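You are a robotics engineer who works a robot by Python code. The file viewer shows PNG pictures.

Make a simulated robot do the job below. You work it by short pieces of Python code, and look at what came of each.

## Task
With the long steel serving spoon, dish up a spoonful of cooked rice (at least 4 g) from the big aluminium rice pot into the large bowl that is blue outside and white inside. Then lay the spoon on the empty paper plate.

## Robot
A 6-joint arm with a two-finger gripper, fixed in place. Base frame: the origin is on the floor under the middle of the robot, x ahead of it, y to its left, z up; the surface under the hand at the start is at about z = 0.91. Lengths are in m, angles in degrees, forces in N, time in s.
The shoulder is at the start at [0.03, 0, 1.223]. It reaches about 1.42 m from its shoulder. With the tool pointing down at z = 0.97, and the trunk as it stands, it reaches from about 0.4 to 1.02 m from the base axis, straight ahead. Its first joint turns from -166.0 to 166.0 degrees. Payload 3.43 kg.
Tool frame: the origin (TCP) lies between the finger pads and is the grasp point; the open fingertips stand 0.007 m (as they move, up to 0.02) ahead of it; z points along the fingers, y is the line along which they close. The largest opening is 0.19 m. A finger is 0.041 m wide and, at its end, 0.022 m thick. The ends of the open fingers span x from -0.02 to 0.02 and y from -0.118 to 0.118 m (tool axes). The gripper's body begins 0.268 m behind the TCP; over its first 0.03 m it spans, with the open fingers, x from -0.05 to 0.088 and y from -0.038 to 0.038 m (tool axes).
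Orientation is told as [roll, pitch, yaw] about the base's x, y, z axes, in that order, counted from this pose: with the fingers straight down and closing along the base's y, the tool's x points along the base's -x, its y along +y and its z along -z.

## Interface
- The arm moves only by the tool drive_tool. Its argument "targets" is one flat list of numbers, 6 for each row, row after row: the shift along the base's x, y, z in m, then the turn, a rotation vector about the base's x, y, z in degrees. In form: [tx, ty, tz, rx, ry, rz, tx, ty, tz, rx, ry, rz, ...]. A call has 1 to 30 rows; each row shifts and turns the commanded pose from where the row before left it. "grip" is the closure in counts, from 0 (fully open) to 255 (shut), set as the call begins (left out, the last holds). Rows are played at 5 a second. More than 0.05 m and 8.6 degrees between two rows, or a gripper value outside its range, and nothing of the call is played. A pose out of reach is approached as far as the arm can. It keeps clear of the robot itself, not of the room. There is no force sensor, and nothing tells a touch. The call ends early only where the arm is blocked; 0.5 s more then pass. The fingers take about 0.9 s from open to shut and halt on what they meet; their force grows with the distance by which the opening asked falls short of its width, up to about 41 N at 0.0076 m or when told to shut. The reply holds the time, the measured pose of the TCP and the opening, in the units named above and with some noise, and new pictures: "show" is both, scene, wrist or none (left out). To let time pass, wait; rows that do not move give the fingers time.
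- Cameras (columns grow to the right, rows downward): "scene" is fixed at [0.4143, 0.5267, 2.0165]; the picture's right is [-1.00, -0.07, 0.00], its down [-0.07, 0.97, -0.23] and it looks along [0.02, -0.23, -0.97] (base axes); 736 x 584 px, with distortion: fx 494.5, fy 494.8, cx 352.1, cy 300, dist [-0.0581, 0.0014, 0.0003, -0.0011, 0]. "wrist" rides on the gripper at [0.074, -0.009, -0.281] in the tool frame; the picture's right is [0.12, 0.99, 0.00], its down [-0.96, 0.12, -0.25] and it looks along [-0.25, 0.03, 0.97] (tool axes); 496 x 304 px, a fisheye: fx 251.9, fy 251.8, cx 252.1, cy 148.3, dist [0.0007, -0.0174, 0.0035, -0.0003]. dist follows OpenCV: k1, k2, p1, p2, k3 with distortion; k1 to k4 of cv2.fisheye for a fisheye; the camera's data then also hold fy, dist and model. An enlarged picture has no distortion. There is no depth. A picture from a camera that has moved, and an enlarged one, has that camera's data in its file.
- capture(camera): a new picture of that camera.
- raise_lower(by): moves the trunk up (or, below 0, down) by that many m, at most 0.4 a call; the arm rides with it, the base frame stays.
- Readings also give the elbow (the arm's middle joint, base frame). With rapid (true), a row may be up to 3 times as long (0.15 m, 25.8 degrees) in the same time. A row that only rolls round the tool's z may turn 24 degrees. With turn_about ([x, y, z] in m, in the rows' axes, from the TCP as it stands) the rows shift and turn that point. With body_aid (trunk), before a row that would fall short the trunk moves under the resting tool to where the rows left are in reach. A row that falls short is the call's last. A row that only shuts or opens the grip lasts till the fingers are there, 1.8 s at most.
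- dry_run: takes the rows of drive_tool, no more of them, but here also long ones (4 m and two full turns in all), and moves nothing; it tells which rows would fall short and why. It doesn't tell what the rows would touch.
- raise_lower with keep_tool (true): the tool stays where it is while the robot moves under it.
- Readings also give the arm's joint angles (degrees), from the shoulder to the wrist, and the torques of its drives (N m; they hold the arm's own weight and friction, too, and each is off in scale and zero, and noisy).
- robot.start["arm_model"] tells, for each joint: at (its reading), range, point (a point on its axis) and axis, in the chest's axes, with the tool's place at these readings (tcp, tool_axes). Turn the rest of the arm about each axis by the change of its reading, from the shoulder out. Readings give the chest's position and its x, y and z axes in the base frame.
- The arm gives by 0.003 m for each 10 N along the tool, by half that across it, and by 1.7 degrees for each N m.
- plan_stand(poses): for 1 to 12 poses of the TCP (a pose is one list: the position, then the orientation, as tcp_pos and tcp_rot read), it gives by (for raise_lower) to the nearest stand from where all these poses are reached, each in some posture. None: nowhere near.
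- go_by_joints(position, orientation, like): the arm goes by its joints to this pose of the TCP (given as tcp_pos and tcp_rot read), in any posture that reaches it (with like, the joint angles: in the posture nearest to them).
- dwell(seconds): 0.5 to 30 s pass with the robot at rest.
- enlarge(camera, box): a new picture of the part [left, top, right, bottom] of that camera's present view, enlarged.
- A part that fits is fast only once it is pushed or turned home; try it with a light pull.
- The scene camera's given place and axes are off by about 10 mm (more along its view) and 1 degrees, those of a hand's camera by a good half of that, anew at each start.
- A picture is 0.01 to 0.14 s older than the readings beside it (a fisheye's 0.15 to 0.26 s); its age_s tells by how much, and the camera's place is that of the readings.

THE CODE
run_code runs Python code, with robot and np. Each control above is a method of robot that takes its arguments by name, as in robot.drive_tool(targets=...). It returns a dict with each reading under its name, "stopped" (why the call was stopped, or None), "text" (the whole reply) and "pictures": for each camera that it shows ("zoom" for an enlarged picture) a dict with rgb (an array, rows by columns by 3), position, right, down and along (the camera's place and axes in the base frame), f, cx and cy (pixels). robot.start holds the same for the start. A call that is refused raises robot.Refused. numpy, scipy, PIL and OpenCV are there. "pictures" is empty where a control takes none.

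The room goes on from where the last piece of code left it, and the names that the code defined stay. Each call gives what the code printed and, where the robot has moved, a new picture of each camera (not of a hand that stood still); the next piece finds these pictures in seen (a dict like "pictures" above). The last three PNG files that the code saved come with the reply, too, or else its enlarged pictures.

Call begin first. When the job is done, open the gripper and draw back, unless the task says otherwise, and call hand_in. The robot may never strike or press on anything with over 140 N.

Request:
begin()

```text
The code runs in /workdir/runs/start0.
time: 0.0
tcp_pos: [0.5875, 0.213, 1.1849]
tcp_rot: [0.0, 0.1, 0.0]
opening: 0.1903
joint angles: [-20.9, 15.2, 0.0, 102.3, 0.0, 62.4, 20.9]
joint torques: [0.19, -30.24, 0.89, -12.48, 0.09, -0.09, -0.22]
elbow: [0.2104, 0.0679, 1.7616]
trunk travel left (down, up): [-0.2, 0.24]
chest position: [0.0008, 0.0007, 1.2217]
chest axes: [[1.0, -0.0001, -0.0006], [0.0001, 1.0, -0.0001], [0.0006, 0.0001, 1.0]]
at 0 s; pictures: scene, wrist
```

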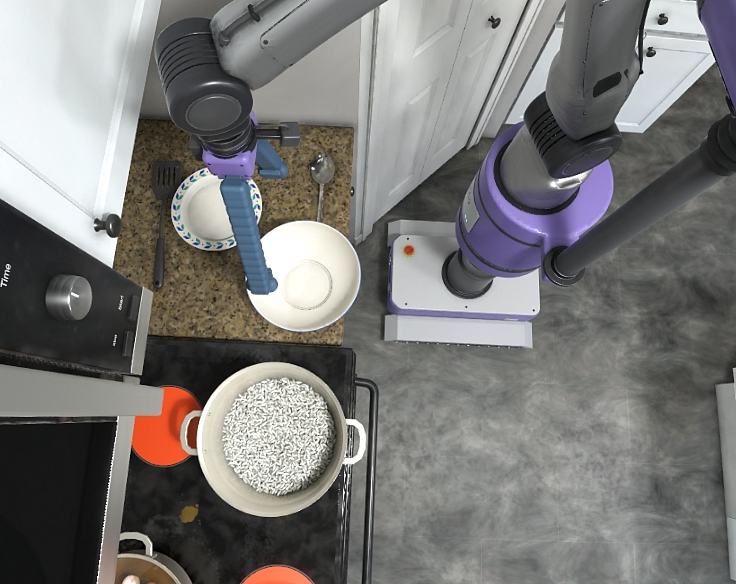

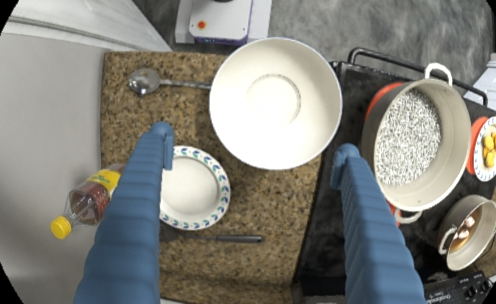

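```python
import json
for k,v in robot.start.items():
    if k!='pictures': print(k, v)
for c,p in robot.start['pictures'].items():
    print(c,{k:v for k,v in p.items() if k!='rgb'})
r=robot.enlarge(camera='scene',box=[130,110,380,350])
r=robot.enlarge(camera='scene',box=[170,340,390,530])
r=robot.enlarge(camera='wrist',box=[90,20,350,190])
```

```text
stopped None
text time: 0.0
tcp_pos: [0.5875, 0.213, 1.1849]
tcp_rot: [0.0, 0.1, 0.0]
opening: 0.1903
joint angles: [-20.9, 15.2, 0.0, 102.3, 0.0, 62.4, 20.9]
joint torques: [0.19, -30.24, 0.89, -12.48, 0.09, -0.09, -0.22]
elbow: [0.2104, 0.0679, 1.7616]
trunk travel left (down, up): [-0.2, 0.24]
chest position: [0.0008, 0.0007, 1.2217]
chest axes: [[1.0, -0.0001, -0.0006], [0.0001, 1.0, -0.0001], [0.0006, 0.0001, 1.0]]
time 0.0
tcp_pos [0.5875, 0.213, 1.1849]
tcp_rot [0.0, 0.1, 0.0]
opening 0.1903
joint angles [-20.9, 15.2, 0.0, 102.3, 0.0, 62.4, 20.9]
joint torques [0.19, -30.24, 0.89, -12.48, 0.09, -0.09, -0.22]
elbow [0.2104, 0.0679, 1.7616]
trunk travel left (down, up) [-0.2, 0.24]
chest position [0.0008, 0.0007, 1.2217]
chest axes [[1.0, -0.0001, -0.0006], [0.0001, 1.0, -0.0001], [0.0006, 0.0001, 1.0]]
arm_model {'at': [-20.87, 15.22, 0.0, 102.33, -0.01, 62.45, 20.87], 'range': [[-164.0, 164.0], [-84.0, 118.0], [0.0, 0.0], [2.0, 147.0], [-164.0, 164.0], [-115.0, 115.0], [-172.0, 172.0]], 'point': [[0.0293, -0.0001, -0.1765], [0.0292, -0.0001, 0.0015], [0.0711, 0.0159, 0.1666], [0.2093, 0.0687, 0.5398], [0.3427, 0.1195, 0.5162], [0.585, 0.2119, 0.3811], [0.5851, 0.2119, 0.3111]], 'axis': [[0.0006, 0.0001, -1.0], [-0.3562, 0.9344, -0.0002], [0.0, 0.0, 0.0], [-0.3562, 0.9344, -0.0002], [0.8287, 0.3158, -0.462], [-0.3563, 0.9344, -0.0003], [0.0007, 0.0, -1.0]], 'slides': [False, False, False, False, False, False, False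], 'tcp': [0.5853, 0.2119, -0.0339], 'tool_axes': [[-1.0, -0.0001, -0.0007], [-0.0001, 1.0, 0.0], [0.0007, 0.0, -1.0]]}
scene {'position': array([0.4143, 0.5267, 2.0165]), 'right': array([-0.9974, -0.0722,  0.    ]), 'down': array([-0.0703,  0.9701, -0.2322]), 'along': array([ 0.0168, -0.2316, -0.9727]), 'f': 494.5, 'cx': 352.1, 'cy': 300.0, 'fy': 494.8, 'dist': array([-0.0581,  0.0014,  0.0003, -0.0011,  0.    ]), 'model': 'radial', 'age_s': 0.093}
wrist {'position': array([0.5108, 0.203 , 1.4678]), 'right': array([-1.194e-01,  9.928e-01, -5.000e-04]), 'down': array([0.962 , 0.1159, 0.2469]), 'along': array([ 0.2452,  0.0291, -0.969 ]), 'f': 251.9, 'cx': 252.1, 'cy': 148.3, 'fy': 251.8, 'dist': array([ 0.0007, -0.0174,  0.0035, -0.0003]), 'model': 'fisheye', 'age_s': 0.199}
at 0 s; pictures: 002_zoom.png, 003_zoom.png, 004_zoom.png
```

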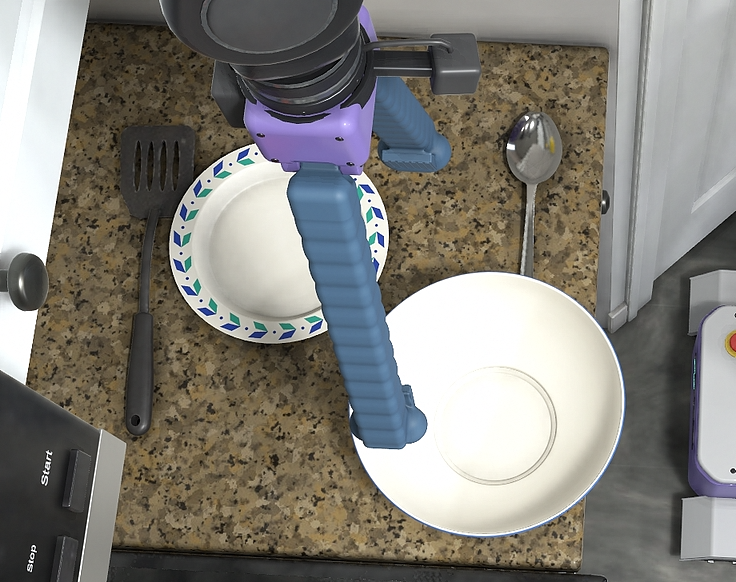

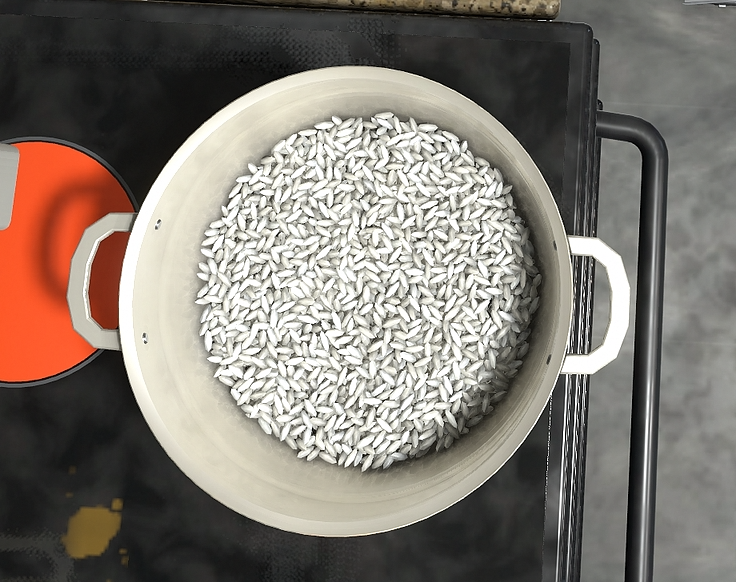

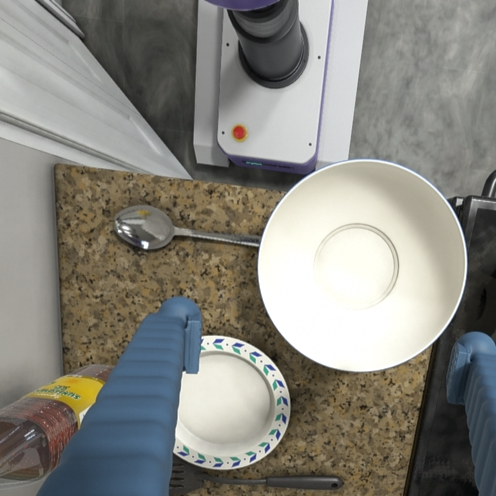

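```python
import cv2
from PIL import Image
from scipy.spatial.transform import Rotation as Rot
np.set_printoptions(precision=4,suppress=True)
def KK(p): return np.array([[p['f'],0,p['cx']],[0,p.get('fy',p['f']),p['cy']],[0,0,1.]])
def ray(p,uv):
    uv=np.array(uv,float).reshape(-1,1,2); K=KK(p); m=p.get('model')
    if m=='fisheye': n=cv2.fisheye.undistortPoints(uv,K,np.array(p['dist'],float))
    elif m=='radial': n=cv2.undistortPoints(uv,K,np.array(p['dist'],float))
    else: n=(uv-K[:2,2])/np.array([K[0,0],K[1,1]])
    n=n.reshape(-1,2)
    d=n[:,:1]*p['right']+n[:,1:]*p['down']+p['along']
    d/=np.linalg.norm(d,axis=1,keepdims=True)
    return d[0] if len(d)==1 else d
def onz(p,uv,z):
    d=np.atleast_2d(ray(p,uv)); o=np.array(p['position'])
    P=o+d*((z-o[2])/d[:,2:3])
    return P[0] if len(P)==1 else P
def proj(p,P):
    P=np.atleast_2d(np.array(P,float))-p['position']
    c=np.stack([P@p['right'],P@p['down'],P@p['along']],1); K=KK(p); m=p.get('model')
    if m=='fisheye': uv=cv2.fisheye.projectPoints(c.reshape(-1,1,3),np.zeros(3),np.zeros(3),K,np.array(p['dist'],float))[0]
    elif m=='radial': uv=cv2.projectPoints(c,np.zeros(3),np.zeros(3),K,np.array(p['dist'],float))[0]
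    else: uv=c[:,:2]/c[:,2:]*np.array([K[0,0],K[1,1]])+K[:2,2]
    uv=uv.reshape(-1,2)
    return uv[0] if len(uv)==1 else uv
def tri(obs):
    A=np.zeros((3,3));b=np.zeros(3)
    for p,uv in obs:
        d=ray(p,uv);M=np.eye(3)-np.outer(d,d);A+=M;b+=M@p['position']
    X=np.linalg.solve(A,b)
    return X,[round(float(np.linalg.norm(np.cross(X-p['position'],ray(p,uv)))),4) for p,uv in obs]
S0=robot.start['pictures']['scene'];W0=robot.start['pictures']['wrist']
print(r['pictures'].keys(), {k:v for k,v in r['pictures']['zoom'].items() if k!='rgb'})
for n,a,b in [('spoon head',(322,168),(144,82)),('plate',(216,209),(186,188)),('bowl bottom',(307,285),(273,101)),('counter corner',(353,127),(104,53)),('rice',(279,436),(408,137)),('spatula end',(158,287),(263,239)),('pot handle',(363,442),(437,65)),('potH2',(183,433),(405,223))]:
    print(n,tri([(S0,a),(W0,b)]),onz(S0,a,.91),onz(W0,b,.91))
```

```text
dict_keys(['zoom']) {'position': array([0.5108, 0.203 , 1.4678]), 'right': array([-0.1194,  0.9928, -0.0005]), 'down': array([0.962 , 0.1159, 0.2469]), 'along': array([ 0.2452,  0.0291, -0.969 ]), 'f': 380.2, 'cx': 323.2, 'cy': 338.6, 'age_s': 0.199}
spoon head (array([0.5187, 0.0108, 1.0482]), [0.0027, 0.0027]) [ 0.5316 -0.0653  0.91  ] [ 0.5236 -0.0496  0.91  ]
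plate (array([0.7698, 0.0703, 0.9233]), [0.0048, 0.0048]) [0.7783 0.0612 0.91  ] [0.7716 0.0702 0.91  ]
bowl bottom (array([0.5357, 0.2482, 0.9588]), [0.0011, 0.0011]) [0.5403 0.2352 0.91  ] [0.5393 0.2527 0.91  ]
counter corner (array([ 0.46  , -0.1454,  0.9617]), [0.0059, 0.0059]) [ 0.4635 -0.1856  0.91  ] [ 0.4541 -0.1732  0.91  ]
rice (array([0.5639, 0.5744, 0.9695]), [0.0027, 0.0027]) [0.5696 0.577  0.91  ] [0.5733 0.6192 0.91  ]
spatula end (array([0.8724, 0.2731, 0.9432]), [0.0008, 0.0008]) [0.8874 0.2648 0.91  ] [0.8944 0.278  0.91  ]
pot handle (array([0.394 , 0.5715, 1.0402]), [0.0039, 0.0039]) [0.387  0.5762 0.91  ] [0.3634 0.6851 0.91  ]
potH2 (array([0.741 , 0.5781, 1.0478]), [0.0067, 0.0067]) [0.7798 0.5873 0.91  ] [0.8262 0.7012 0.91  ]
at 0 s; pictures: none, as the robot has not moved
```

```python
R0=np.diag([-1.,1,-1])
def rpy2R(rpy): return Rot.from_euler('xyz',rpy,degrees=True).as_matrix()@R0
def R2rpy(R): return Rot.from_matrix(R@R0).as_euler('xyz',degrees=True)
def rv(v): return Rot.from_rotvec(np.array(v,float),degrees=True).as_matrix()
class St: pass
st=St(); st.p=np.array(robot.start['tcp_pos']); st.R=rpy2R([0,0,0]); st.last=robot.start
def rows_to(p0,R0_,p1,R1,step=0.03,astep=6.):
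    dv=Rot.from_matrix(R1@R0_.T).as_rotvec(degrees=True); dp=np.array(p1)-p0
    n=max(1,int(np.ceil(np.linalg.norm(dp)/step-1e-6)),int(np.ceil(np.linalg.norm(dv)/astep-1e-6)))
    return [list(dp/n)+list(dv/n)]*n
def rep(r):
    print('t',r['time'],'tcp',r['tcp_pos'],r['tcp_rot'],'open',r['opening'],'stopped',r['stopped'],'\n  J',r['joint angles'],'T',r['joint torques'],'elbow',r['elbow'])
def play(rows,grip=None,show=None,quiet=False):
    for i in range(0,len(rows),30):
        ch=rows[i:i+30]; kw={}
        if grip is not None: kw['grip']=grip
        if show and i+30>=len(rows): kw['show']=show
        r=robot.drive_tool(targets=[float(x) for row in ch for x in row],**kw)
        st.last=r
        for row in ch:
            st.p=st.p+np.array(row[:3]); st.R=rv(row[3:])@st.R
        if r['stopped']:
            print('STOPPED',r['text']); st.p=np.array(r['tcp_pos']); st.R=rpy2R(r['tcp_rot']); break
    if not quiet: rep(r)
    return r
def go(p=None,R=None,step=0.03,astep=6.,grip=None,show=None,quiet=False):
    p=st.p if p is None else np.array(p,float)
    R=st.R if R is None else (np.array(R) if np.shape(R)==(3,3) else rpy2R(R))
    return play(rows_to(st.p,st.R,p,R,step,astep),grip,show,quiet)
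def dry(poses):
    p,R=st.p,st.R; rows=[]
    for q,Q in poses:
        Q=np.array(Q) if np.shape(Q)==(3,3) else rpy2R(Q)
        rows+=rows_to(p,R,q,Q,10,170); p,R=np.array(q),Q
    r=robot.dry_run(targets=[float(x) for row in rows for x in row]); print(r['text']); return r
V={}
def cap(name,cam='wrist'):
    p=robot.capture(camera=cam)['pictures'][cam]; V[name]=p; return p
def zoom(name,box,cam='wrist'):
    p=robot.enlarge(camera=cam,box=[int(b) for b in box])['pictures']['zoom']; V[name]=p; return p
dry([([0.50,0.03,1.185],[0,0,0])])
go([0.50,0.03,1.185],[0,0,0])
robot.dwell(seconds=0.5)
cap('w1'); zoom('z1',[170,50,370,200])
```

```text
every row is in reach
t 2.6 tcp [0.4984, 0.0299, 1.1869] [-0.1, 0.1, 0.0] open 0.1903 stopped None 
  J [-3.8, 3.4, 0.0, 118.0, -0.1, 58.6, 3.9] T [-0.15, -19.03, 0.03, -12.08, -0.02, -0.12, -0.14] elbow [0.1056, 0.0051, 1.788]
at 3 s; pictures: scene, wrist, 009_zoom.png
```

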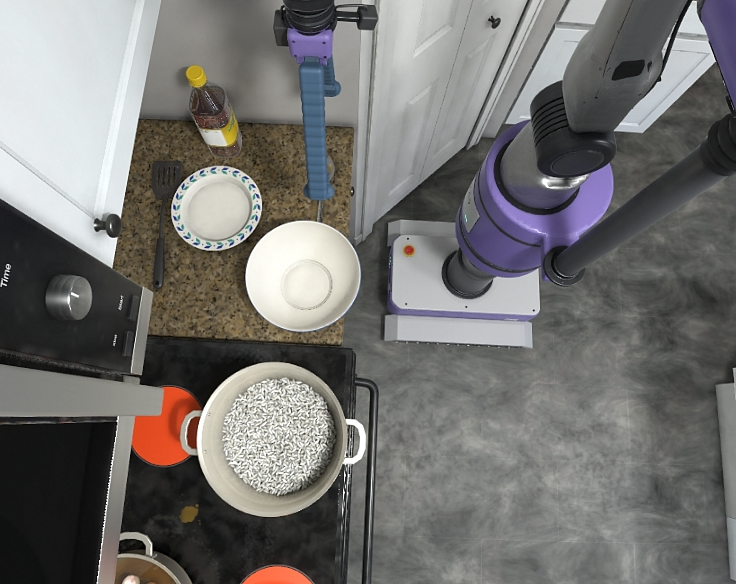

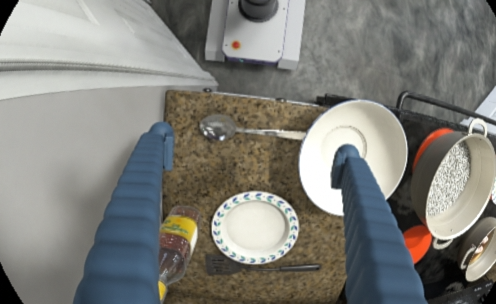

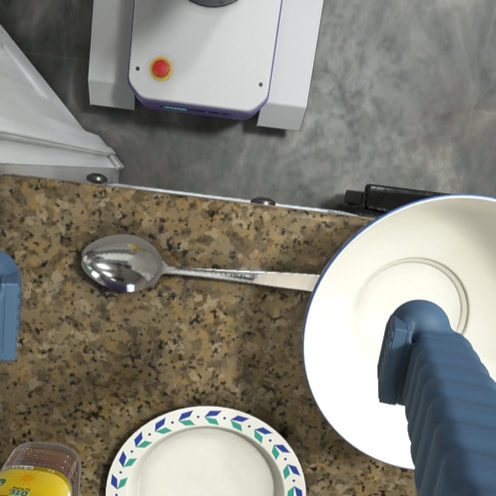

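```python
cap('s1','scene')
zoom('sz_bowl',[230,200,380,345],'scene')
go(grip=190)
go([0.58,0.0,1.08],[0,0,0])
robot.dwell(seconds=0.5)
cap('w2'); zoom('z2',[160,0,400,150])
```

```text
t 4.2 tcp [0.4987, 0.0317, 1.1876] [0.0, 0.2, 0.0] open 0.0487 stopped None 
  J [-3.8, 3.4, 0.0, 117.9, 0.0, 58.8, 3.8] T [1.28, -20.13, -0.08, -12.13, -0.05, 0.1, -0.15] elbow [0.1056, 0.0051, 1.788]
t 5.7 tcp [0.5776, -0.0005, 1.0817] [0.1, 0.6, 0.1] open 0.0487 stopped None 
  J [0.2, 16.5, 0.0, 116.2, 0.1, 47.8, -0.2] T [0.17, -28.42, 0.5, -11.12, -0.15, 0.07, -0.26] elbow [0.2336, 0.0007, 1.7554]
at 6 s; pictures: scene, wrist, 012_zoom.png, 017_zoom.png
```

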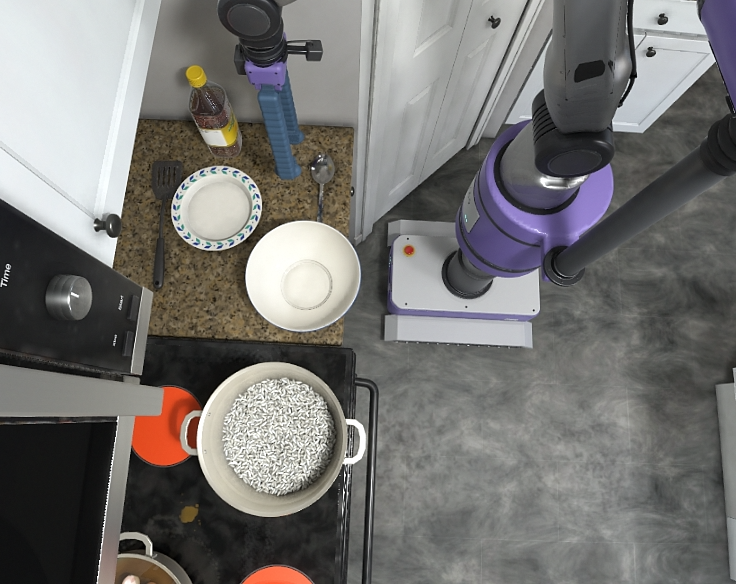

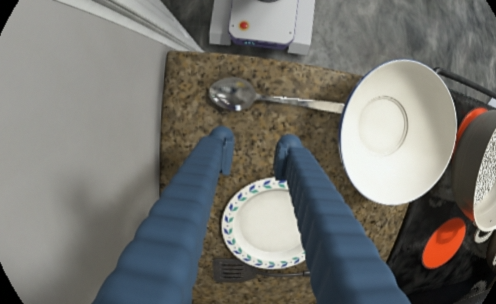

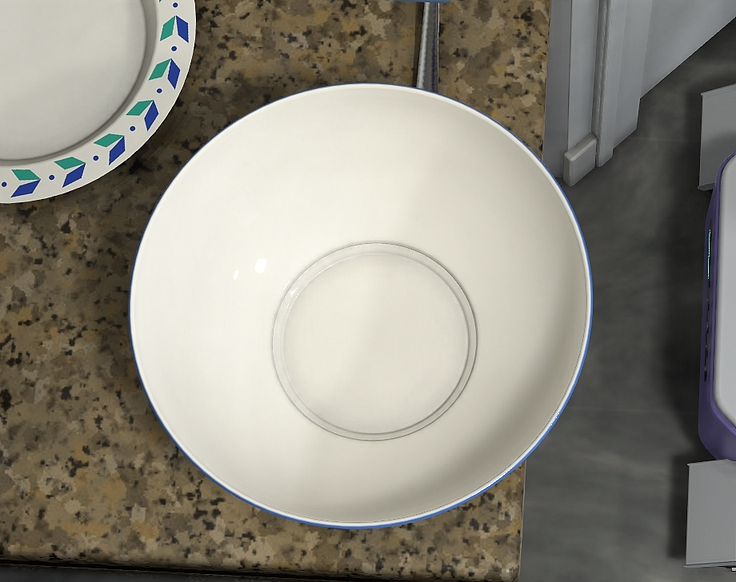

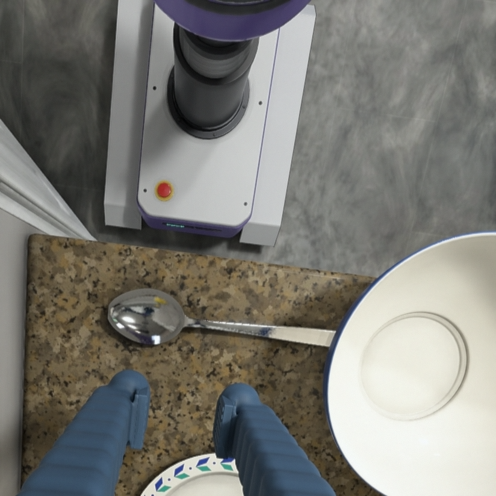

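```python
go([0.60,-0.05,0.975],[0,0,0],step=0.02)
robot.dwell(seconds=0.5)
cap('w3'); zoom('z3',[200,10,440,150]); zoom('z3b',[330,50,430,130])
```

```text
t 7.8 tcp [0.5991, -0.0476, 0.9758] [0.0, 0.3, 0.0] open 0.0487 stopped None 
  J [5.0, 25.5, 0.0, 119.0, 0.2, 35.8, -5.1] T [0.11, -34.19, -0.25, -9.02, 0.02, -0.13, -0.41] elbow [0.3134, -0.0238, 1.7166]
at 8 s; pictures: scene, wrist, 022_zoom.png, 023_zoom.png
```

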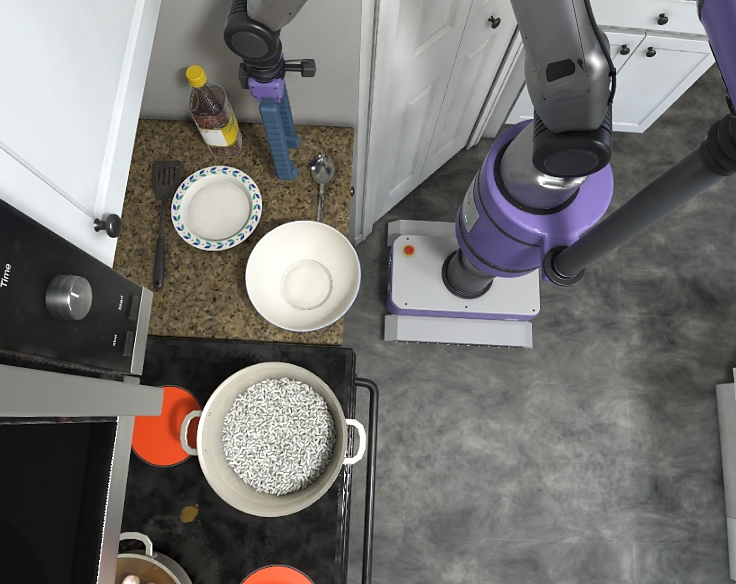

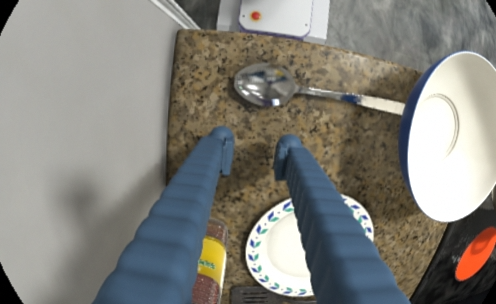

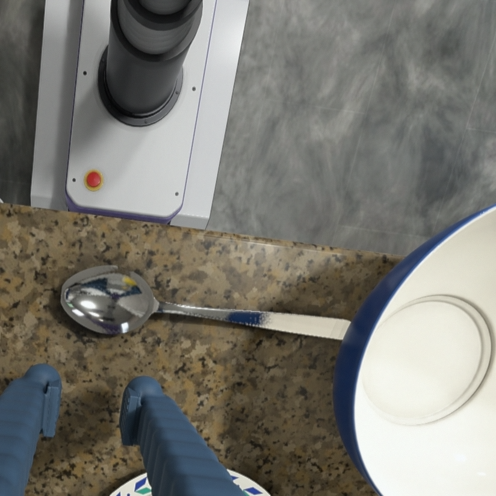

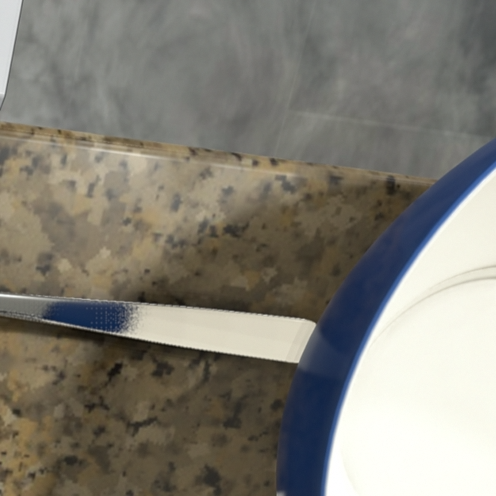

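```python
zoom('z3c',[150,20,350,150])
go([0.60,0.02,1.06],[0,0,0],step=0.03,quiet=True)
go([0.60,0.03,1.06],[0,0,90],astep=8)
robot.dwell(seconds=0.5)
cap('w4'); zoom('z4',[230,20,420,220]); zoom('z4b',[80,20,300,260])
```

```text
t 12.6 tcp [0.5972, 0.0297, 1.061] [-0.1, -0.2, 89.9] open 0.0487 stopped None 
  J [-2.9, 19.0, 0.0, 115.3, 0.1, 45.5, -87.2] T [0.66, -31.05, 0.22, -9.78, 0.07, -0.27, 0.0] elbow [0.2561, 0.0105, 1.7473]
at 13 s; pictures: scene, wrist, 025_zoom.png, 030_zoom.png, 031_zoom.png
```

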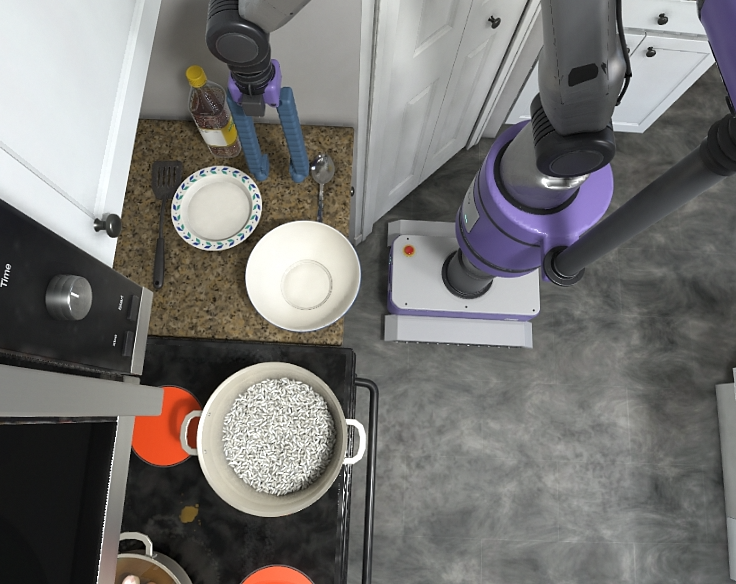

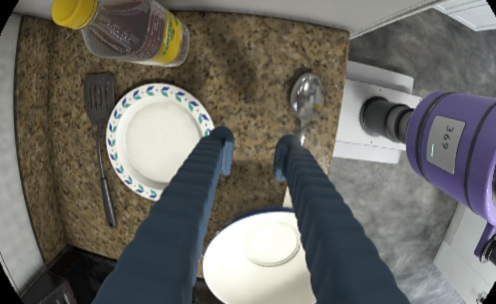

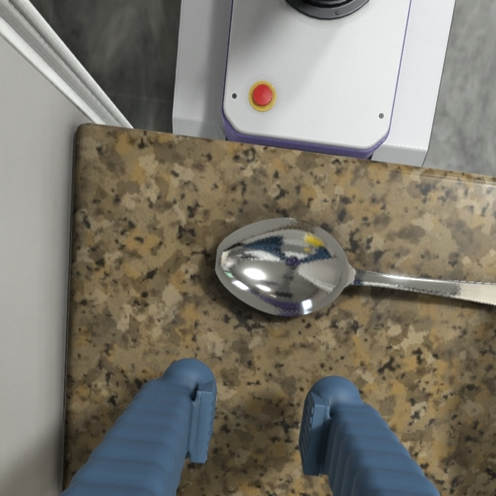

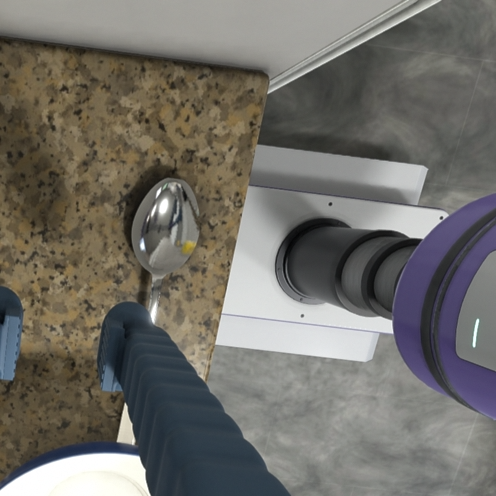

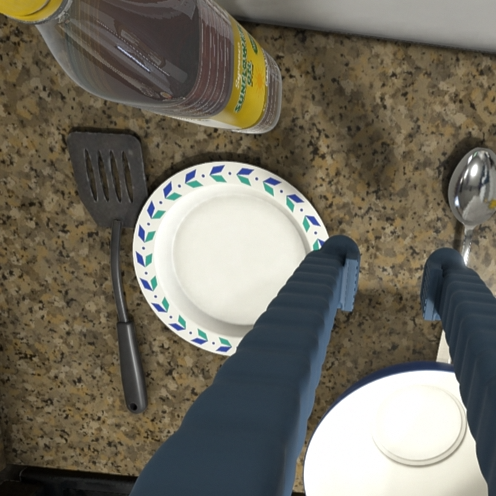

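```python
from scipy.optimize import least_squares
zoom('sz1',[130,110,380,350],'scene')
V['w0']=W0
def ortho(p,z=0.91,x0=0.44,x1=0.92,y0=-0.2,y1=0.38,res=0.0008):
    xs=np.arange(x0,x1,res);ys=np.arange(y0,y1,res)
    X,Y=np.meshgrid(xs,ys,indexing='ij')
    P=np.stack([X.ravel(),Y.ravel(),np.full(X.size,z)],1)
    uv=proj(p,P).reshape(X.shape+(2,)).astype(np.float32)
    return cv2.remap(np.ascontiguousarray(p['rgb']),uv[...,0],uv[...,1],cv2.INTER_CUBIC),uv
names=['z1','z2','z3','z3c','z4','z4b','sz1','w0','w1','w2','w3','w4']
O={n:ortho(V[n]) for n in names}
sift=cv2.SIFT_create(contrastThreshold=0.02)
F={}
for n in names:
    im=O[n][0]; g=cv2.cvtColor(im,cv2.COLOR_RGB2GRAY)
    hsv=cv2.cvtColor(cv2.GaussianBlur(im,(0,0),3),cv2.COLOR_RGB2HSV)
    m=((hsv[...,0]>10)&(hsv[...,0]<28)&(hsv[...,1]>45)&(hsv[...,2]<190)).astype(np.uint8)
    m=cv2.erode(m,np.ones((13,13),np.uint8))
    F[n]=sift.detectAndCompute(g,m)
M=[]
bf=cv2.BFMatcher()
for i,a in enumerate(names):
    for b in names[i+1:]:
        ms=[m for m,k in bf.knnMatch(F[a][1],F[b][1],k=2) if m.distance<0.7*k.distance]
        A=np.array([F[a][0][m.queryIdx].pt for m in ms]);B=np.array([F[b][0][m.trainIdx].pt for m in ms])
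        if len(A)<10: continue
        H,inl=cv2.findHomography(A,B,cv2.RANSAC,1.5)
        if H is None or inl.sum()<12: continue
        A=A[inl.ravel()>0][:400];B=B[inl.ravel()>0][:400]
        idx=np.random.permutation(len(A))[:50];A=A[idx];B=B[idx]
        toP=lambda A:np.stack([0.44+A[:,1]*0.0008,-0.2+A[:,0]*0.0008,np.full(len(A),0.91)],1)
        M.append((a,b,proj(V[a],toP(A)),proj(V[b],toP(B))))
        print(a,b,inl.sum(),((B-A).mean(0)*0.8).round(1),end=' | ')
```

```text
z1 z2 1024 [-0.5  0.7] | z1 z3 817 [0.7 0.2] | z1 z3c 625 [0.9 0.4] | z1 z4 831 [ 4.1 -8. ] | z1 z4b 732 [ 4.  -8.1] | z1 sz1 599 [-12.7   7.6] | z1 w0 63 [-2.  -0.9] | z1 w1 124 [-1.4 -1.1] | z1 w2 105 [-1.2  0. ] | z1 w3 250 [-0.1 -0.2] | z1 w4 100 [ 3.2 -7.1] | z2 z3 649 [ 1.1 -0.5] | z2 z3c 567 [ 1.3 -0.3] | z2 z4 715 [ 4.7 -8.7] | z2 z4b 582 [ 4.5 -8.8] | z2 sz1 399 [-12.6   6.4] | z2 w0 52 [-1.6 -1.6] | z2 w1 54 [-0.9 -1.7] | z2 w2 172 [-0.9 -0.8] | z2 w3 242 [ 0.3 -0.9] | z2 w4 96 [ 3.8 -7.9] | z3 z3c 630 [0.1 0.1] | z3 z4 547 [ 3.3 -8.3] | z3 z4b 461 [ 3.4 -8.2] | z3 sz1 276 [-13.9   6.1] | z3 w0 33 [-2.5 -1.2] | z3 w1 33 [-2.  -1.2] | z3 w2 58 [-1.7 -0.3] | z3 w3 276 [-0.7 -0.4] | z3 w4 60 [ 2.6 -7.3] | z3c z4 605 [ 3.2 -8.3] | z3c z4b 357 [ 3.2 -8.3] | z3c sz1 377 [-14.    6.9] | z3c w0 46 [-2.9 -1.4] | z3c w1 43 [-2.  -1.5] | z3c w2 77 [-2.1 -0.5] | z3c w3 276 [-0.9 -0.6] | z3c w4 85 [ 2.4 -7.4] | z4 z4b 879 [-0.1  0.1] | z4 sz1 466 [-16.5  15.9] | z4 w0 47 [-6.4  7. ] | z4 w1 40 [-5.2  6.9] | z4 w2 77 [-5.4  8. ] | z4 w3 203 [-4.   7.7] | z4 w4 167 [-0.8  1. ] | z4b sz1 454 [-14.6  13.6] | z4b w0 39 [-6.1  7.2] | z4b w1 30 [-5.4  6.9] | z4b w2 55 [-5.2  8. ] | z4b w3 128 [-4.1  7.7] | z4b w4 237 [-0.7  0.8] | sz1 w0 83 [10.1 -2.3] | sz1 w1 41 [11.5 -6.7] | sz1 w2 82 [11.8 -4.9] |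 sz1 w3 128 [12.3 -5. ] | sz1 w4 68 [ 15.  -13.4] | w0 w1 197 [ 0.7 -0.2] | w0 w2 177 [1. 1.] | w0 w3 132 [1.4 0.5] | w0 w4 133 [ 5.5 -6.3] | w1 w2 146 [0.1 1. ] | w1 w3 92 [1.1 0.8] | w1 w4 112 [ 4.5 -5.9] | w2 w3 208 [ 0.7 -0.4] | w2 w4 186 [ 4.6 -7.1] | w3 w4 173 [ 3.4 -6.9] |
at 13 s; pictures: 033_zoom.png
```

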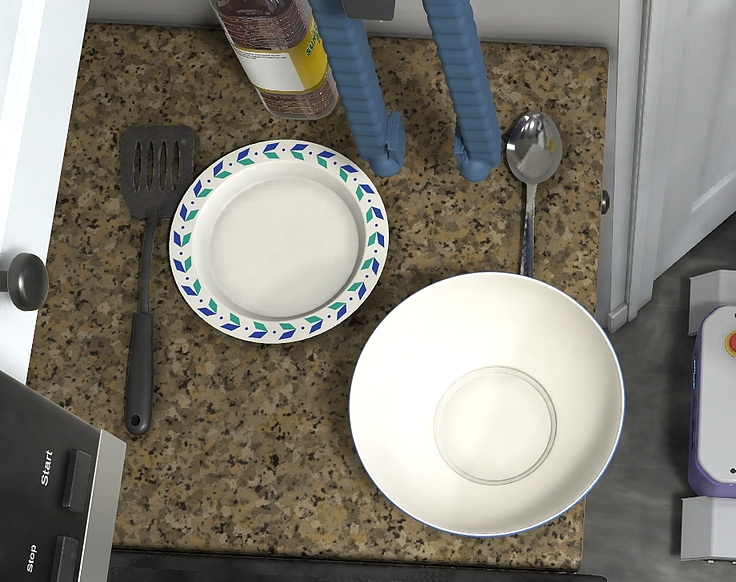

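```python
go([0.60,0.05,1.08],rv([-30,0,0])@rpy2R([0,0,90]),astep=7)
robot.dwell(seconds=0.5)
cap('w5'); zoom('z5',[120,0,400,200])
```

```text
t 14.6 tcp [0.5981, 0.0495, 1.0823] [0.2, 29.9, 89.8] open 0.0487 stopped None 
  J [-24.3, 25.8, 0.0, 109.3, -30.9, 62.1, -46.6] T [-0.63, -35.71, 0.67, -9.79, -0.61, 0.59, -0.03] elbow [0.291, 0.1194, 1.7166]
at 15 s; pictures: scene, wrist, 037_zoom.png
```

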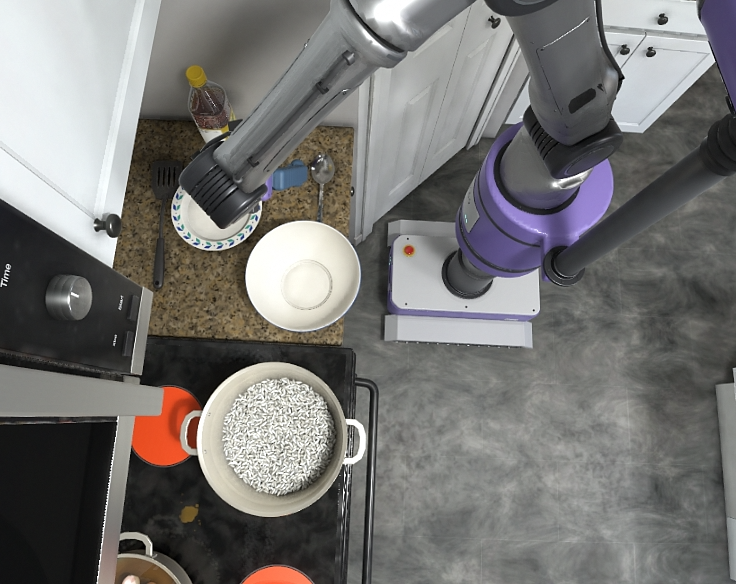

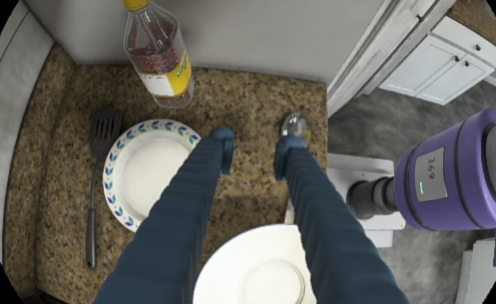

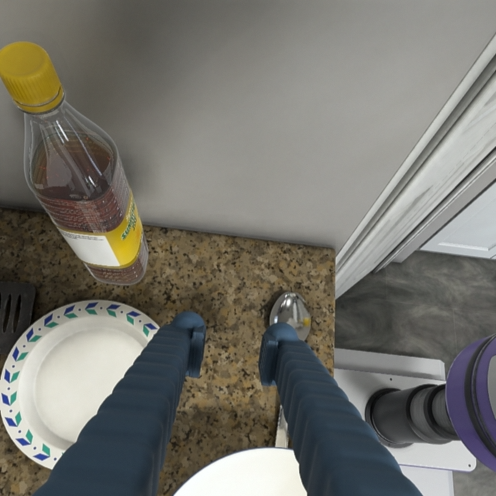

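```python
go([0.56,0.12,1.17],rpy2R([0,0,90]),astep=7,quiet=True)
go([0.55,0.30,1.15],rv([30,0,0])@rpy2R([0,0,90]),astep=7)
robot.dwell(seconds=0.5)
cap('w6'); zoom('z6',[100,0,400,200])
go([0.53,0.55,1.15],rv([25,0,0])@rpy2R([0,0,90]),astep=7,grip=120)
robot.dwell(seconds=0.5)
cap('w7'); zoom('z7',[130,30,370,270])
```

```text
t 18.4 tcp [0.55, 0.2998, 1.1522] [0.2, -29.7, 90.0] open 0.0487 stopped None 
  J [-10.2, 13.6, 0.0, 118.0, 39.6, 50.1, -106.3] T [1.16, -27.42, 0.14, -10.6, 0.87, 0.15, -0.21] elbow [0.2055, 0.0302, 1.7686]
t 21.2 tcp [0.5277, 0.5494, 1.152] [0.1, -24.8, 90.1] open 0.1007 stopped None 
  J [-37.0, 20.9, 0.0, 103.9, 29.1, 43.6, -72.4] T [-0.81, -33.57, 0.14, -13.58, 0.12, -0.27, 0.13] elbow [0.2249, 0.1479, 1.7399]
at 22 s; pictures: scene, wrist, 043_zoom.png, 047_zoom.png
```

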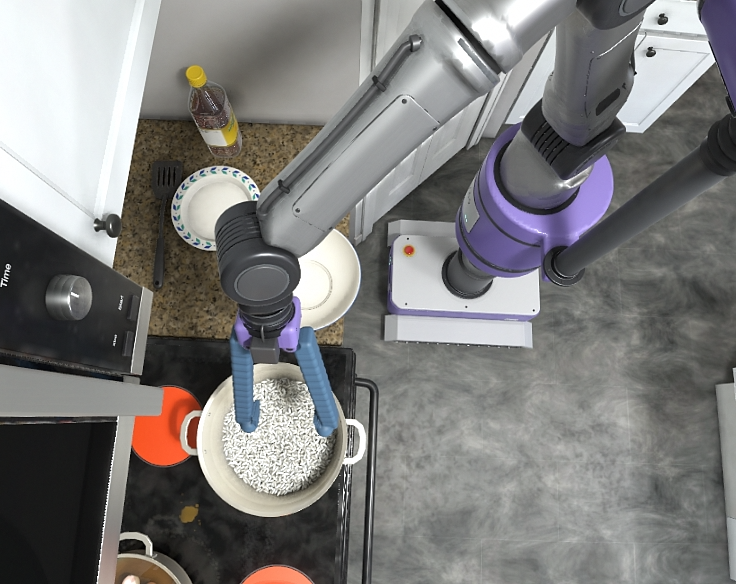

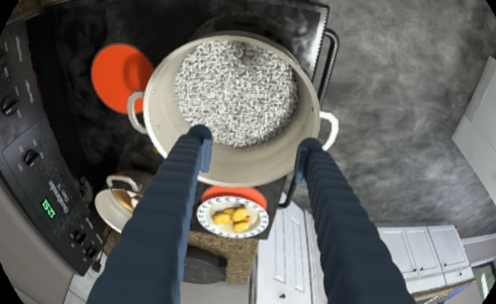

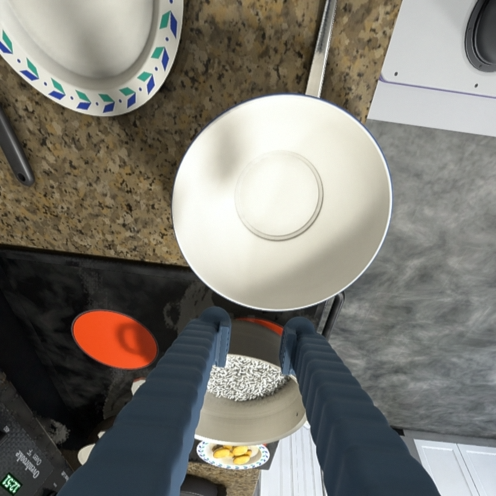

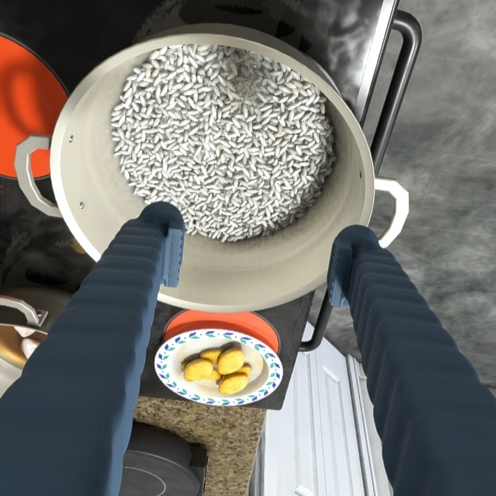

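```python
zoom('z7b',[165,25,315,165])
new=['z5','z6']
for n in new:
    O[n]=ortho(V[n]); im=O[n][0]; g=cv2.cvtColor(im,cv2.COLOR_RGB2GRAY)
    hsv=cv2.cvtColor(cv2.GaussianBlur(im,(0,0),3),cv2.COLOR_RGB2HSV)
    m=((hsv[...,0]>10)&(hsv[...,0]<28)&(hsv[...,1]>45)&(hsv[...,2]<190)).astype(np.uint8)
    F[n]=sift.detectAndCompute(g,cv2.erode(m,np.ones((13,13),np.uint8)))
for a in new:
    for b in ['z1','z2','z3','z4','z4b','sz1']:
        ms=[m for m,k in bf.knnMatch(F[a][1],F[b][1],k=2) if m.distance<0.7*k.distance]
        A=np.array([F[a][0][m.queryIdx].pt for m in ms]);B=np.array([F[b][0][m.trainIdx].pt for m in ms])
        if len(A)<10: continue
        H,inl=cv2.findHomography(A,B,cv2.RANSAC,1.5)
        if H is None or inl.sum()<12: continue
        A=A[inl.ravel()>0];B=B[inl.ravel()>0]
        idx=np.random.permutation(len(A))[:50];A=A[idx];B=B[idx]
        M.append((a,b,proj(V[a],toP(A)),proj(V[b],toP(B))))
        print(a,b,inl.sum(),((B-A).mean(0)*0.8).round(1),end=' | ')
MM=[m for m in M if m[0][0]!='w' and m[1][0]!='w']
def Cm(p): return np.stack([p['right'],p['down'],p['along']],1)
def corr(p,x,dv=None):
    q=dict(p); C=Cm(p); C=C@Rot.from_rotvec(x[3:6]).as_matrix(); pos=p['position']+Cm(p)@x[:3]
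    if dv is not None: C=Rot.from_rotvec(dv[3:]).as_matrix()@C; pos=pos+dv[:3]
    q['position']=pos;q['right'],q['down'],q['along']=C.T
    return q
grp={'z1':0,'z2':1,'z3':2,'z3c':2,'z4':3,'z4b':3,'z5':4,'z6':5}
def cams(x):
    c={n:corr(V[n],x[:6],x[13+6*g:19+6*g]) for n,g in grp.items()}; c['sz1']=corr(V['sz1'],x[6:12]); return c
def res(x):
    c=cams(x); r=[]
    for a,b,ua,ub in MM: r.append(((onz(c[a],ua,x[12])-onz(c[b],ub,x[12]))[:,:2]/0.0006).ravel())
    r.append(x[:3]/0.004);r.append(x[3:6]/0.01);r.append(x[6:9]/0.012);r.append(x[9:12]/0.017)
    r.append((x[13:].reshape(-1,6)/np.array([.0006]*3+[.0012]*3)).ravel())
    return np.concatenate(r)
x=np.zeros(13+36);x[12]=0.91
sol=least_squares(res,x,x_scale=0.001); xb=sol.x
print('\n',xb[:6],xb[6:12],xb[12],np.sqrt(np.mean(sol.fun**2)));print(xb[13:].reshape(-1,6))
print(np.sqrt(np.diag(np.linalg.inv(sol.jac.T@sol.jac)))[:13])
```

```text
z5 z1 739 [-3.8  8.7] | z5 z2 489 [-4.3  9.3] | z5 z3 390 [-2.9  8.8] | z5 z4 556 [-0.1  0.3] | z5 z4b 581 [0.2 0.9] | z5 sz1 259 [-15.2  15.3] | z6 z1 369 [-4.8  8.6] | z6 z2 192 [-4.8  9.9] | z6 z3 218 [-4.3  9. ] | z6 z4 109 [-0.6  0.6] | z6 z4b 343 [-0.9 -0.7] | z6 sz1 372 [-16.1   5.5] | 
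 [-0.0023 -0.0043 -0.0033  0.0043  0.0016 -0.0011] [-0.0069  0.0037 -0.0189 -0.0088  0.0112  0.0199] 0.912679560330298 0.26542970286945067
[[ 0.0005  0.     -0.0001 -0.0006 -0.0012 -0.0005]
 [ 0.0001  0.0002 -0.0009 -0.      0.0001 -0.0001]
 [-0.0002 -0.0007  0.0007  0.0001 -0.0002  0.0003]
 [-0.0004  0.0004  0.0003 -0.0003  0.0006  0.0001]
 [ 0.0002  0.0001  0.0009 -0.0008 -0.0002  0.0002]
 [-0.0002 -0.0001 -0.0009 -0.0001  0.      0.0002]]
[0.0005 0.0005 0.001  0.0008 0.0008 0.0017 0.0014 0.0014 0.0026 0.0009
 0.001  0.0017 0.0016]
at 22 s; pictures: 049_zoom.png
```

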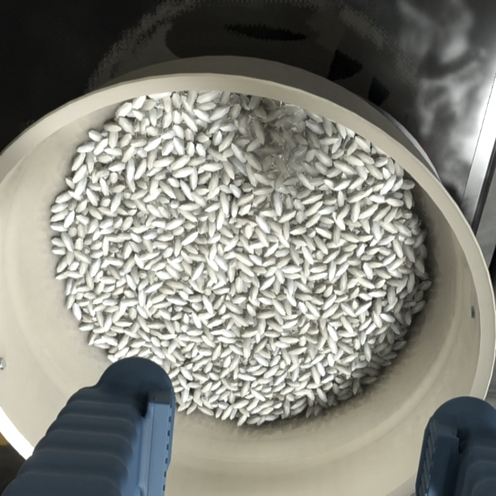

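```python
CW=lambda p:corr(p,xb[:6]); CS=lambda p:corr(p,xb[6:12])
ZC=0.9127
go([0.47,0.66,1.15],rv([15,0,0])@rpy2R([0,0,90]),astep=7,quiet=True)
robot.dwell(seconds=0.5)
cap('w8'); zoom('z8',[80,0,300,200])
go([0.53,0.30,1.17],rv([15,0,0])@rpy2R([0,0,90]),astep=7,quiet=True)
go([0.53,0.08,1.12],rpy2R([0,0,90]),astep=7,grip=200)
robot.dwell(seconds=0.5)
zoom('szp',[170,340,390,530],'scene'); cap('w9'); zoom('z9',[150,10,350,210])
def stereo(pa,pb,z,box,res=0.0005):
    oa=ortho(pa,z,*box,res)[0];ob=ortho(pb,z,*box,res)[0]
    fa=sift.detectAndCompute(cv2.cvtColor(oa,cv2.COLOR_RGB2GRAY),None);fb=sift.detectAndCompute(cv2.cvtColor(ob,cv2.COLOR_RGB2GRAY),None)
    out=[]
    for m,k in bf.knnMatch(fa[1],fb[1],k=2):
        if m.distance<0.7*k.distance:
            a=fa[0][m.queryIdx].pt;b=fb[0][m.trainIdx].pt
            X,e=tri([(pa,proj(pa,[box[0]+a[1]*res,box[2]+a[0]*res,z])),(pb,proj(pb,[box[0]+b[1]*res,box[2]+b[0]*res,z]))])
            if e[0]<0.003: out.append(list(X)+[e[0]])
    return np.array(out)
for a,b in [(CW(V['z7b']),CW(V['z8'])),(CW(V['z7b']),CS(V['szp'])),(CW(V['z8']),CS(V['szp']))]:
    P=stereo(a,b,0.96,(0.44,0.70,0.45,0.72)); print(len(P),np.percentile(P,[2,10,50,90,98],axis=0))
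```

```text
t 28.9 tcp [0.5301, 0.0787, 1.1196] [-0.2, -0.3, 90.0] open 0.0406 stopped None 
  J [-8.6, 10.2, 0.0, 119.3, 0.4, 50.4, -81.6] T [2.15, -25.42, -0.27, -11.16, 0.37, -0.12, -0.44] elbow [0.1705, 0.0232, 1.7754]
151 [[0.4598 0.5016 0.9411 0.001 ]
 [0.4705 0.526  0.943  0.0012]
 [0.5689 0.6051 0.9454 0.0014]
 [0.6208 0.6863 0.9494 0.0017]
 [0.6739 0.7049 0.951  0.0018]]
44 [[0.4546 0.5034 0.9453 0.0004]
 [0.4623 0.5138 0.9461 0.0005]
 [0.5426 0.5569 0.9481 0.0008]
 [0.6308 0.6644 0.9507 0.001 ]
 [0.6736 0.7043 0.9715 0.0021]]
396 [[0.4574 0.4731 0.8889 0.    ]
 [0.4779 0.4883 0.9232 0.0001]
 [0.546  0.5497 0.9435 0.0005]
 [0.6285 0.6719 0.9626 0.0008]
 [0.6643 0.6983 0.9948 0.0009]]
at 29 s; pictures: scene, wrist, 053_zoom.png, 057_zoom.png, 059_zoom.png
```

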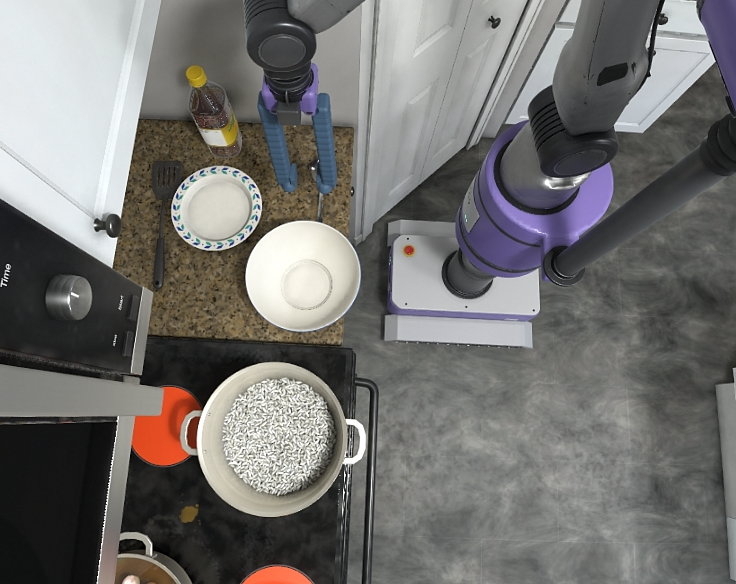

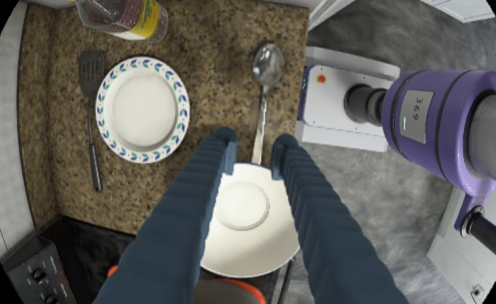

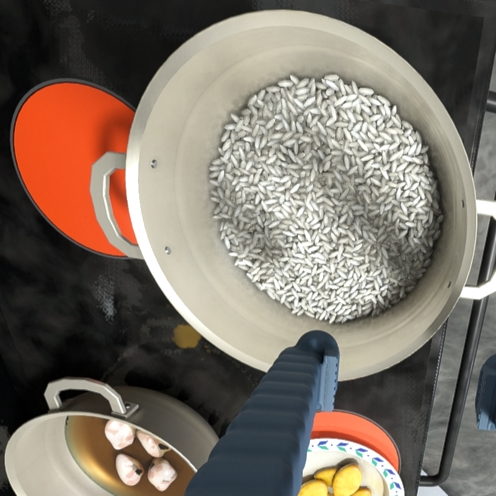

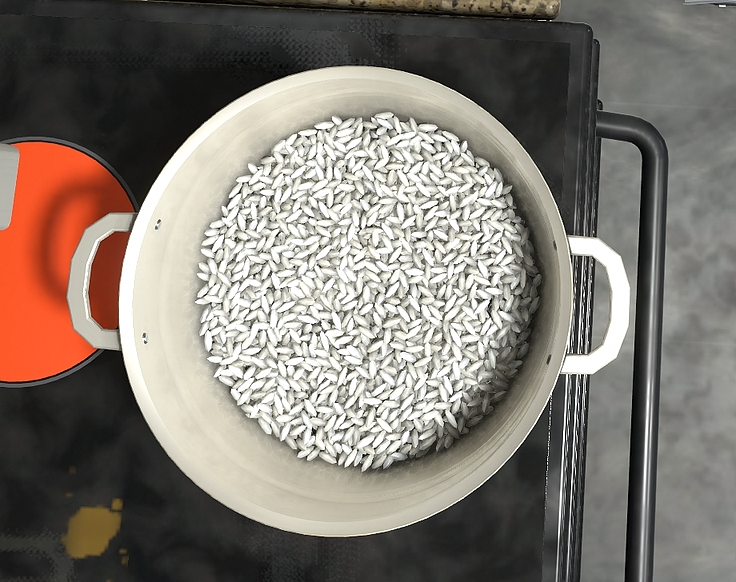

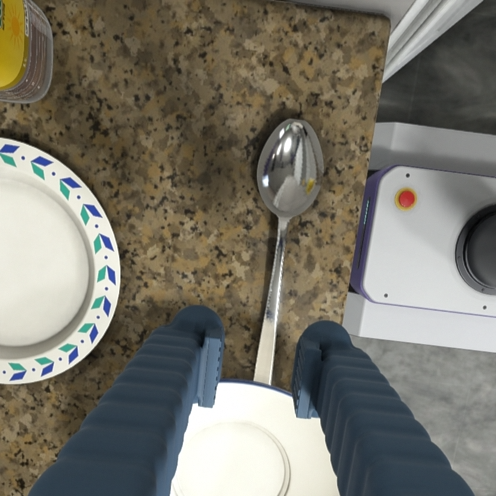

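```python
def fitcirc(obs,x0):
    def f(x):
        return np.concatenate([np.linalg.norm(onz(p,uv,x[2])[:,:2]-x[:2],axis=1)-x[3] for p,uv in obs])
    s=least_squares(f,x0); return s.x,np.abs(s.fun).max()
szp=CS(V['szp']);z7=CW(V['z7']);z8=CW(V['z8']);z7b=CW(V['z7b']);z6=CW(V['z6']);z9=CW(V['z9']);z3=CW(V['z3']);z3c=CW(V['z3c']);z2=CW(V['z2']);z4=CW(V['z4']);z4b=CW(V['z4b']);z1=CW(V['z1']);sz1=CS(V['sz1']);z3b=CW(V['z3b']);z5=CW(V['z5'])
print('pot rim',fitcirc([(szp,[(119,300),(355,66),(573,295),(335,537)]),(z7,[(50,165),(215,33),(375,195),(222,311)]),(z8,[(126,170),(285,10),(477,215),(250,367)])],[.56,.58,1.05,.14]))
print('rivets',tri([(szp,(158,224)),(z7,(71,138)),(z8,(153,163))]),tri([(szp,(145,337)),(z7,(82,205)),(z8,(167,250))]),tri([(szp,(554,244)),(z7,(361,174)),(z8,(463,203))]))
print('rice edge',fitcirc([(szp,[(196,300),(380,113),(541,300),(365,469)]),(z7b,[(50,225),(430,270),(245,423)]),(z8,[(209,175),(320,75),(442,215),(335,322)])],[.56,.58,.95,.12]))
def burner(p,box):
    im=p['rgb'].astype(int); m=((im[...,0]>170)&(im[...,1]<130)&(im[...,2]<90)).astype(np.uint8)
    mm=np.zeros_like(m);mm[box[1]:box[3],box[0]:box[2]]=1;m*=mm
    c=max(cv2.findContours(m,cv2.RETR_EXTERNAL,cv2.CHAIN_APPROX_NONE)[0],key=len).reshape(-1,2)
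    return c[(c[:,0]>box[0]+2)&(c[:,0]<box[2]-3)&(c[:,1]>box[1]+2)&(c[:,1]<box[3]-3)]
print('burner',fitcirc([(z6,burner(z6,[60,300,170,380])),(z8,burner(z8,[0,70,85,260]))],[.8,.55,.92,.08]))
P=stereo(z8,szp,0.92,(0.70,0.82,0.68,0.80));print('stain',len(P),P[:6])
print('stain',tri([(szp,(94,531)),(z8,(187,336))]))
print('bowl rim',fitcirc([(sz1,[(349,405),(492,271),(626,402),(482,537)]),(z6,[(172,205),(288,94),(393,195),(278,311)]),(z2,[(323,380),(480,233),(370,284)])],[.54,.25,1.0,.11]))
print('bowl bottom',fitcirc([(sz1,[(434,425),(497,367),(557,425),(495,485)]),(z6,[(235,195),(280,151),(323,195),(278,240)]),(z2,[(361,368),(420,312),(468,362),(410,420)])],[.54,.25,.92,.05]))
print('plate rim',fitcirc([(sz1,[(169,243),(282,140),(390,240),(277,343)]),(z4b,[(133,255),(222,161),(200,348)]),(z9,[(120,275),(10,384),(20,142)])],[.77,.07,.93,.095]))
print('tip',tri([(z9,(296,119)),(z3c,(216,262)),(z2,(108,312)),(z4,(174,178)),(sz1,(535,112)),(z5,(290,292))]))
print('neck',tri([(z9,(284,220)),(z3c,(355,277)),(z2,(187,322)),(z4,(158,278)),(sz1,(532,186))]))
```

```text
pot rim (array([0.5674, 0.5894, 1.0428, 0.1461]), np.float64(0.0019212958466920393))
rivets (array([0.6998, 0.5521, 1.0201]), [0.0003, 0.0012, 0.0013]) (array([0.6995, 0.6243, 1.0211]), [0.0006, 0.0012, 0.0015]) (array([0.4358, 0.5518, 1.022 ]), [0.0003, 0.0008, 0.001])
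rice edge (array([0.5674, 0.589 , 0.945 , 0.1219]), np.float64(0.0019736464513037677))
burner (array([0.83  , 0.581 , 0.9208, 0.0759]), np.float64(0.025362443925548372))
stain 1 [[0.7666 0.753  0.9115 0.0015]]
stain (array([0.7481, 0.7642, 0.9196]), [0.0002, 0.0002])
bowl rim (array([0.5337, 0.2495, 1.0113, 0.1248]), np.float64(0.0023780354080132765))
bowl bottom (array([0.5338, 0.2503, 0.9279, 0.059 ]), np.float64(0.0017366071128974772))
plate rim (array([0.7636, 0.0698, 0.9301, 0.1098]), np.float64(0.0015366758677796272))
tip (array([ 0.5159, -0.0836,  0.9305]), [0.0014, 0.0014, 0.0008, 0.0007, 0.0003, 0.0009])
neck (array([ 0.5148, -0.0006,  0.9327]), [0.0017, 0.0016, 0.0004, 0.0002, 0.0012])
at 29 s; pictures: none, as the robot has not moved
```

```python
ims=[]
for p in [z9,z3,z1,z4,z6,sz1]:
    o=ortho(p,0.928,0.47,0.56,-0.10,0.20,0.0003)[0].copy()
    for y in np.arange(-0.1,0.2,0.05): cv2.line(o,(int((y+0.1)/0.0003),0),(int((y+0.1)/0.0003),20),(255,0,0),1)
    for xx in [0.515]:
        for c in range(0,1000,40): cv2.line(o,(c,int((xx-0.47)/0.0003)),(c+6,int((xx-0.47)/0.0003)),(255,0,0),1)
    ims.append(o[40:260]); print(p['position'])
Image.fromarray(np.vstack(ims)).save('sp.png')
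```

```text
[0.5408 0.0014 1.4044]
[ 0.5203 -0.0597  1.2602]
[0.4184 0.0186 1.4697]
[ 0.6087 -0.0499  1.3443]
[0.5623 0.0916 1.36  ]
[0.4206 0.5352 2.0341]
at 29 s; pictures: sp.png
```

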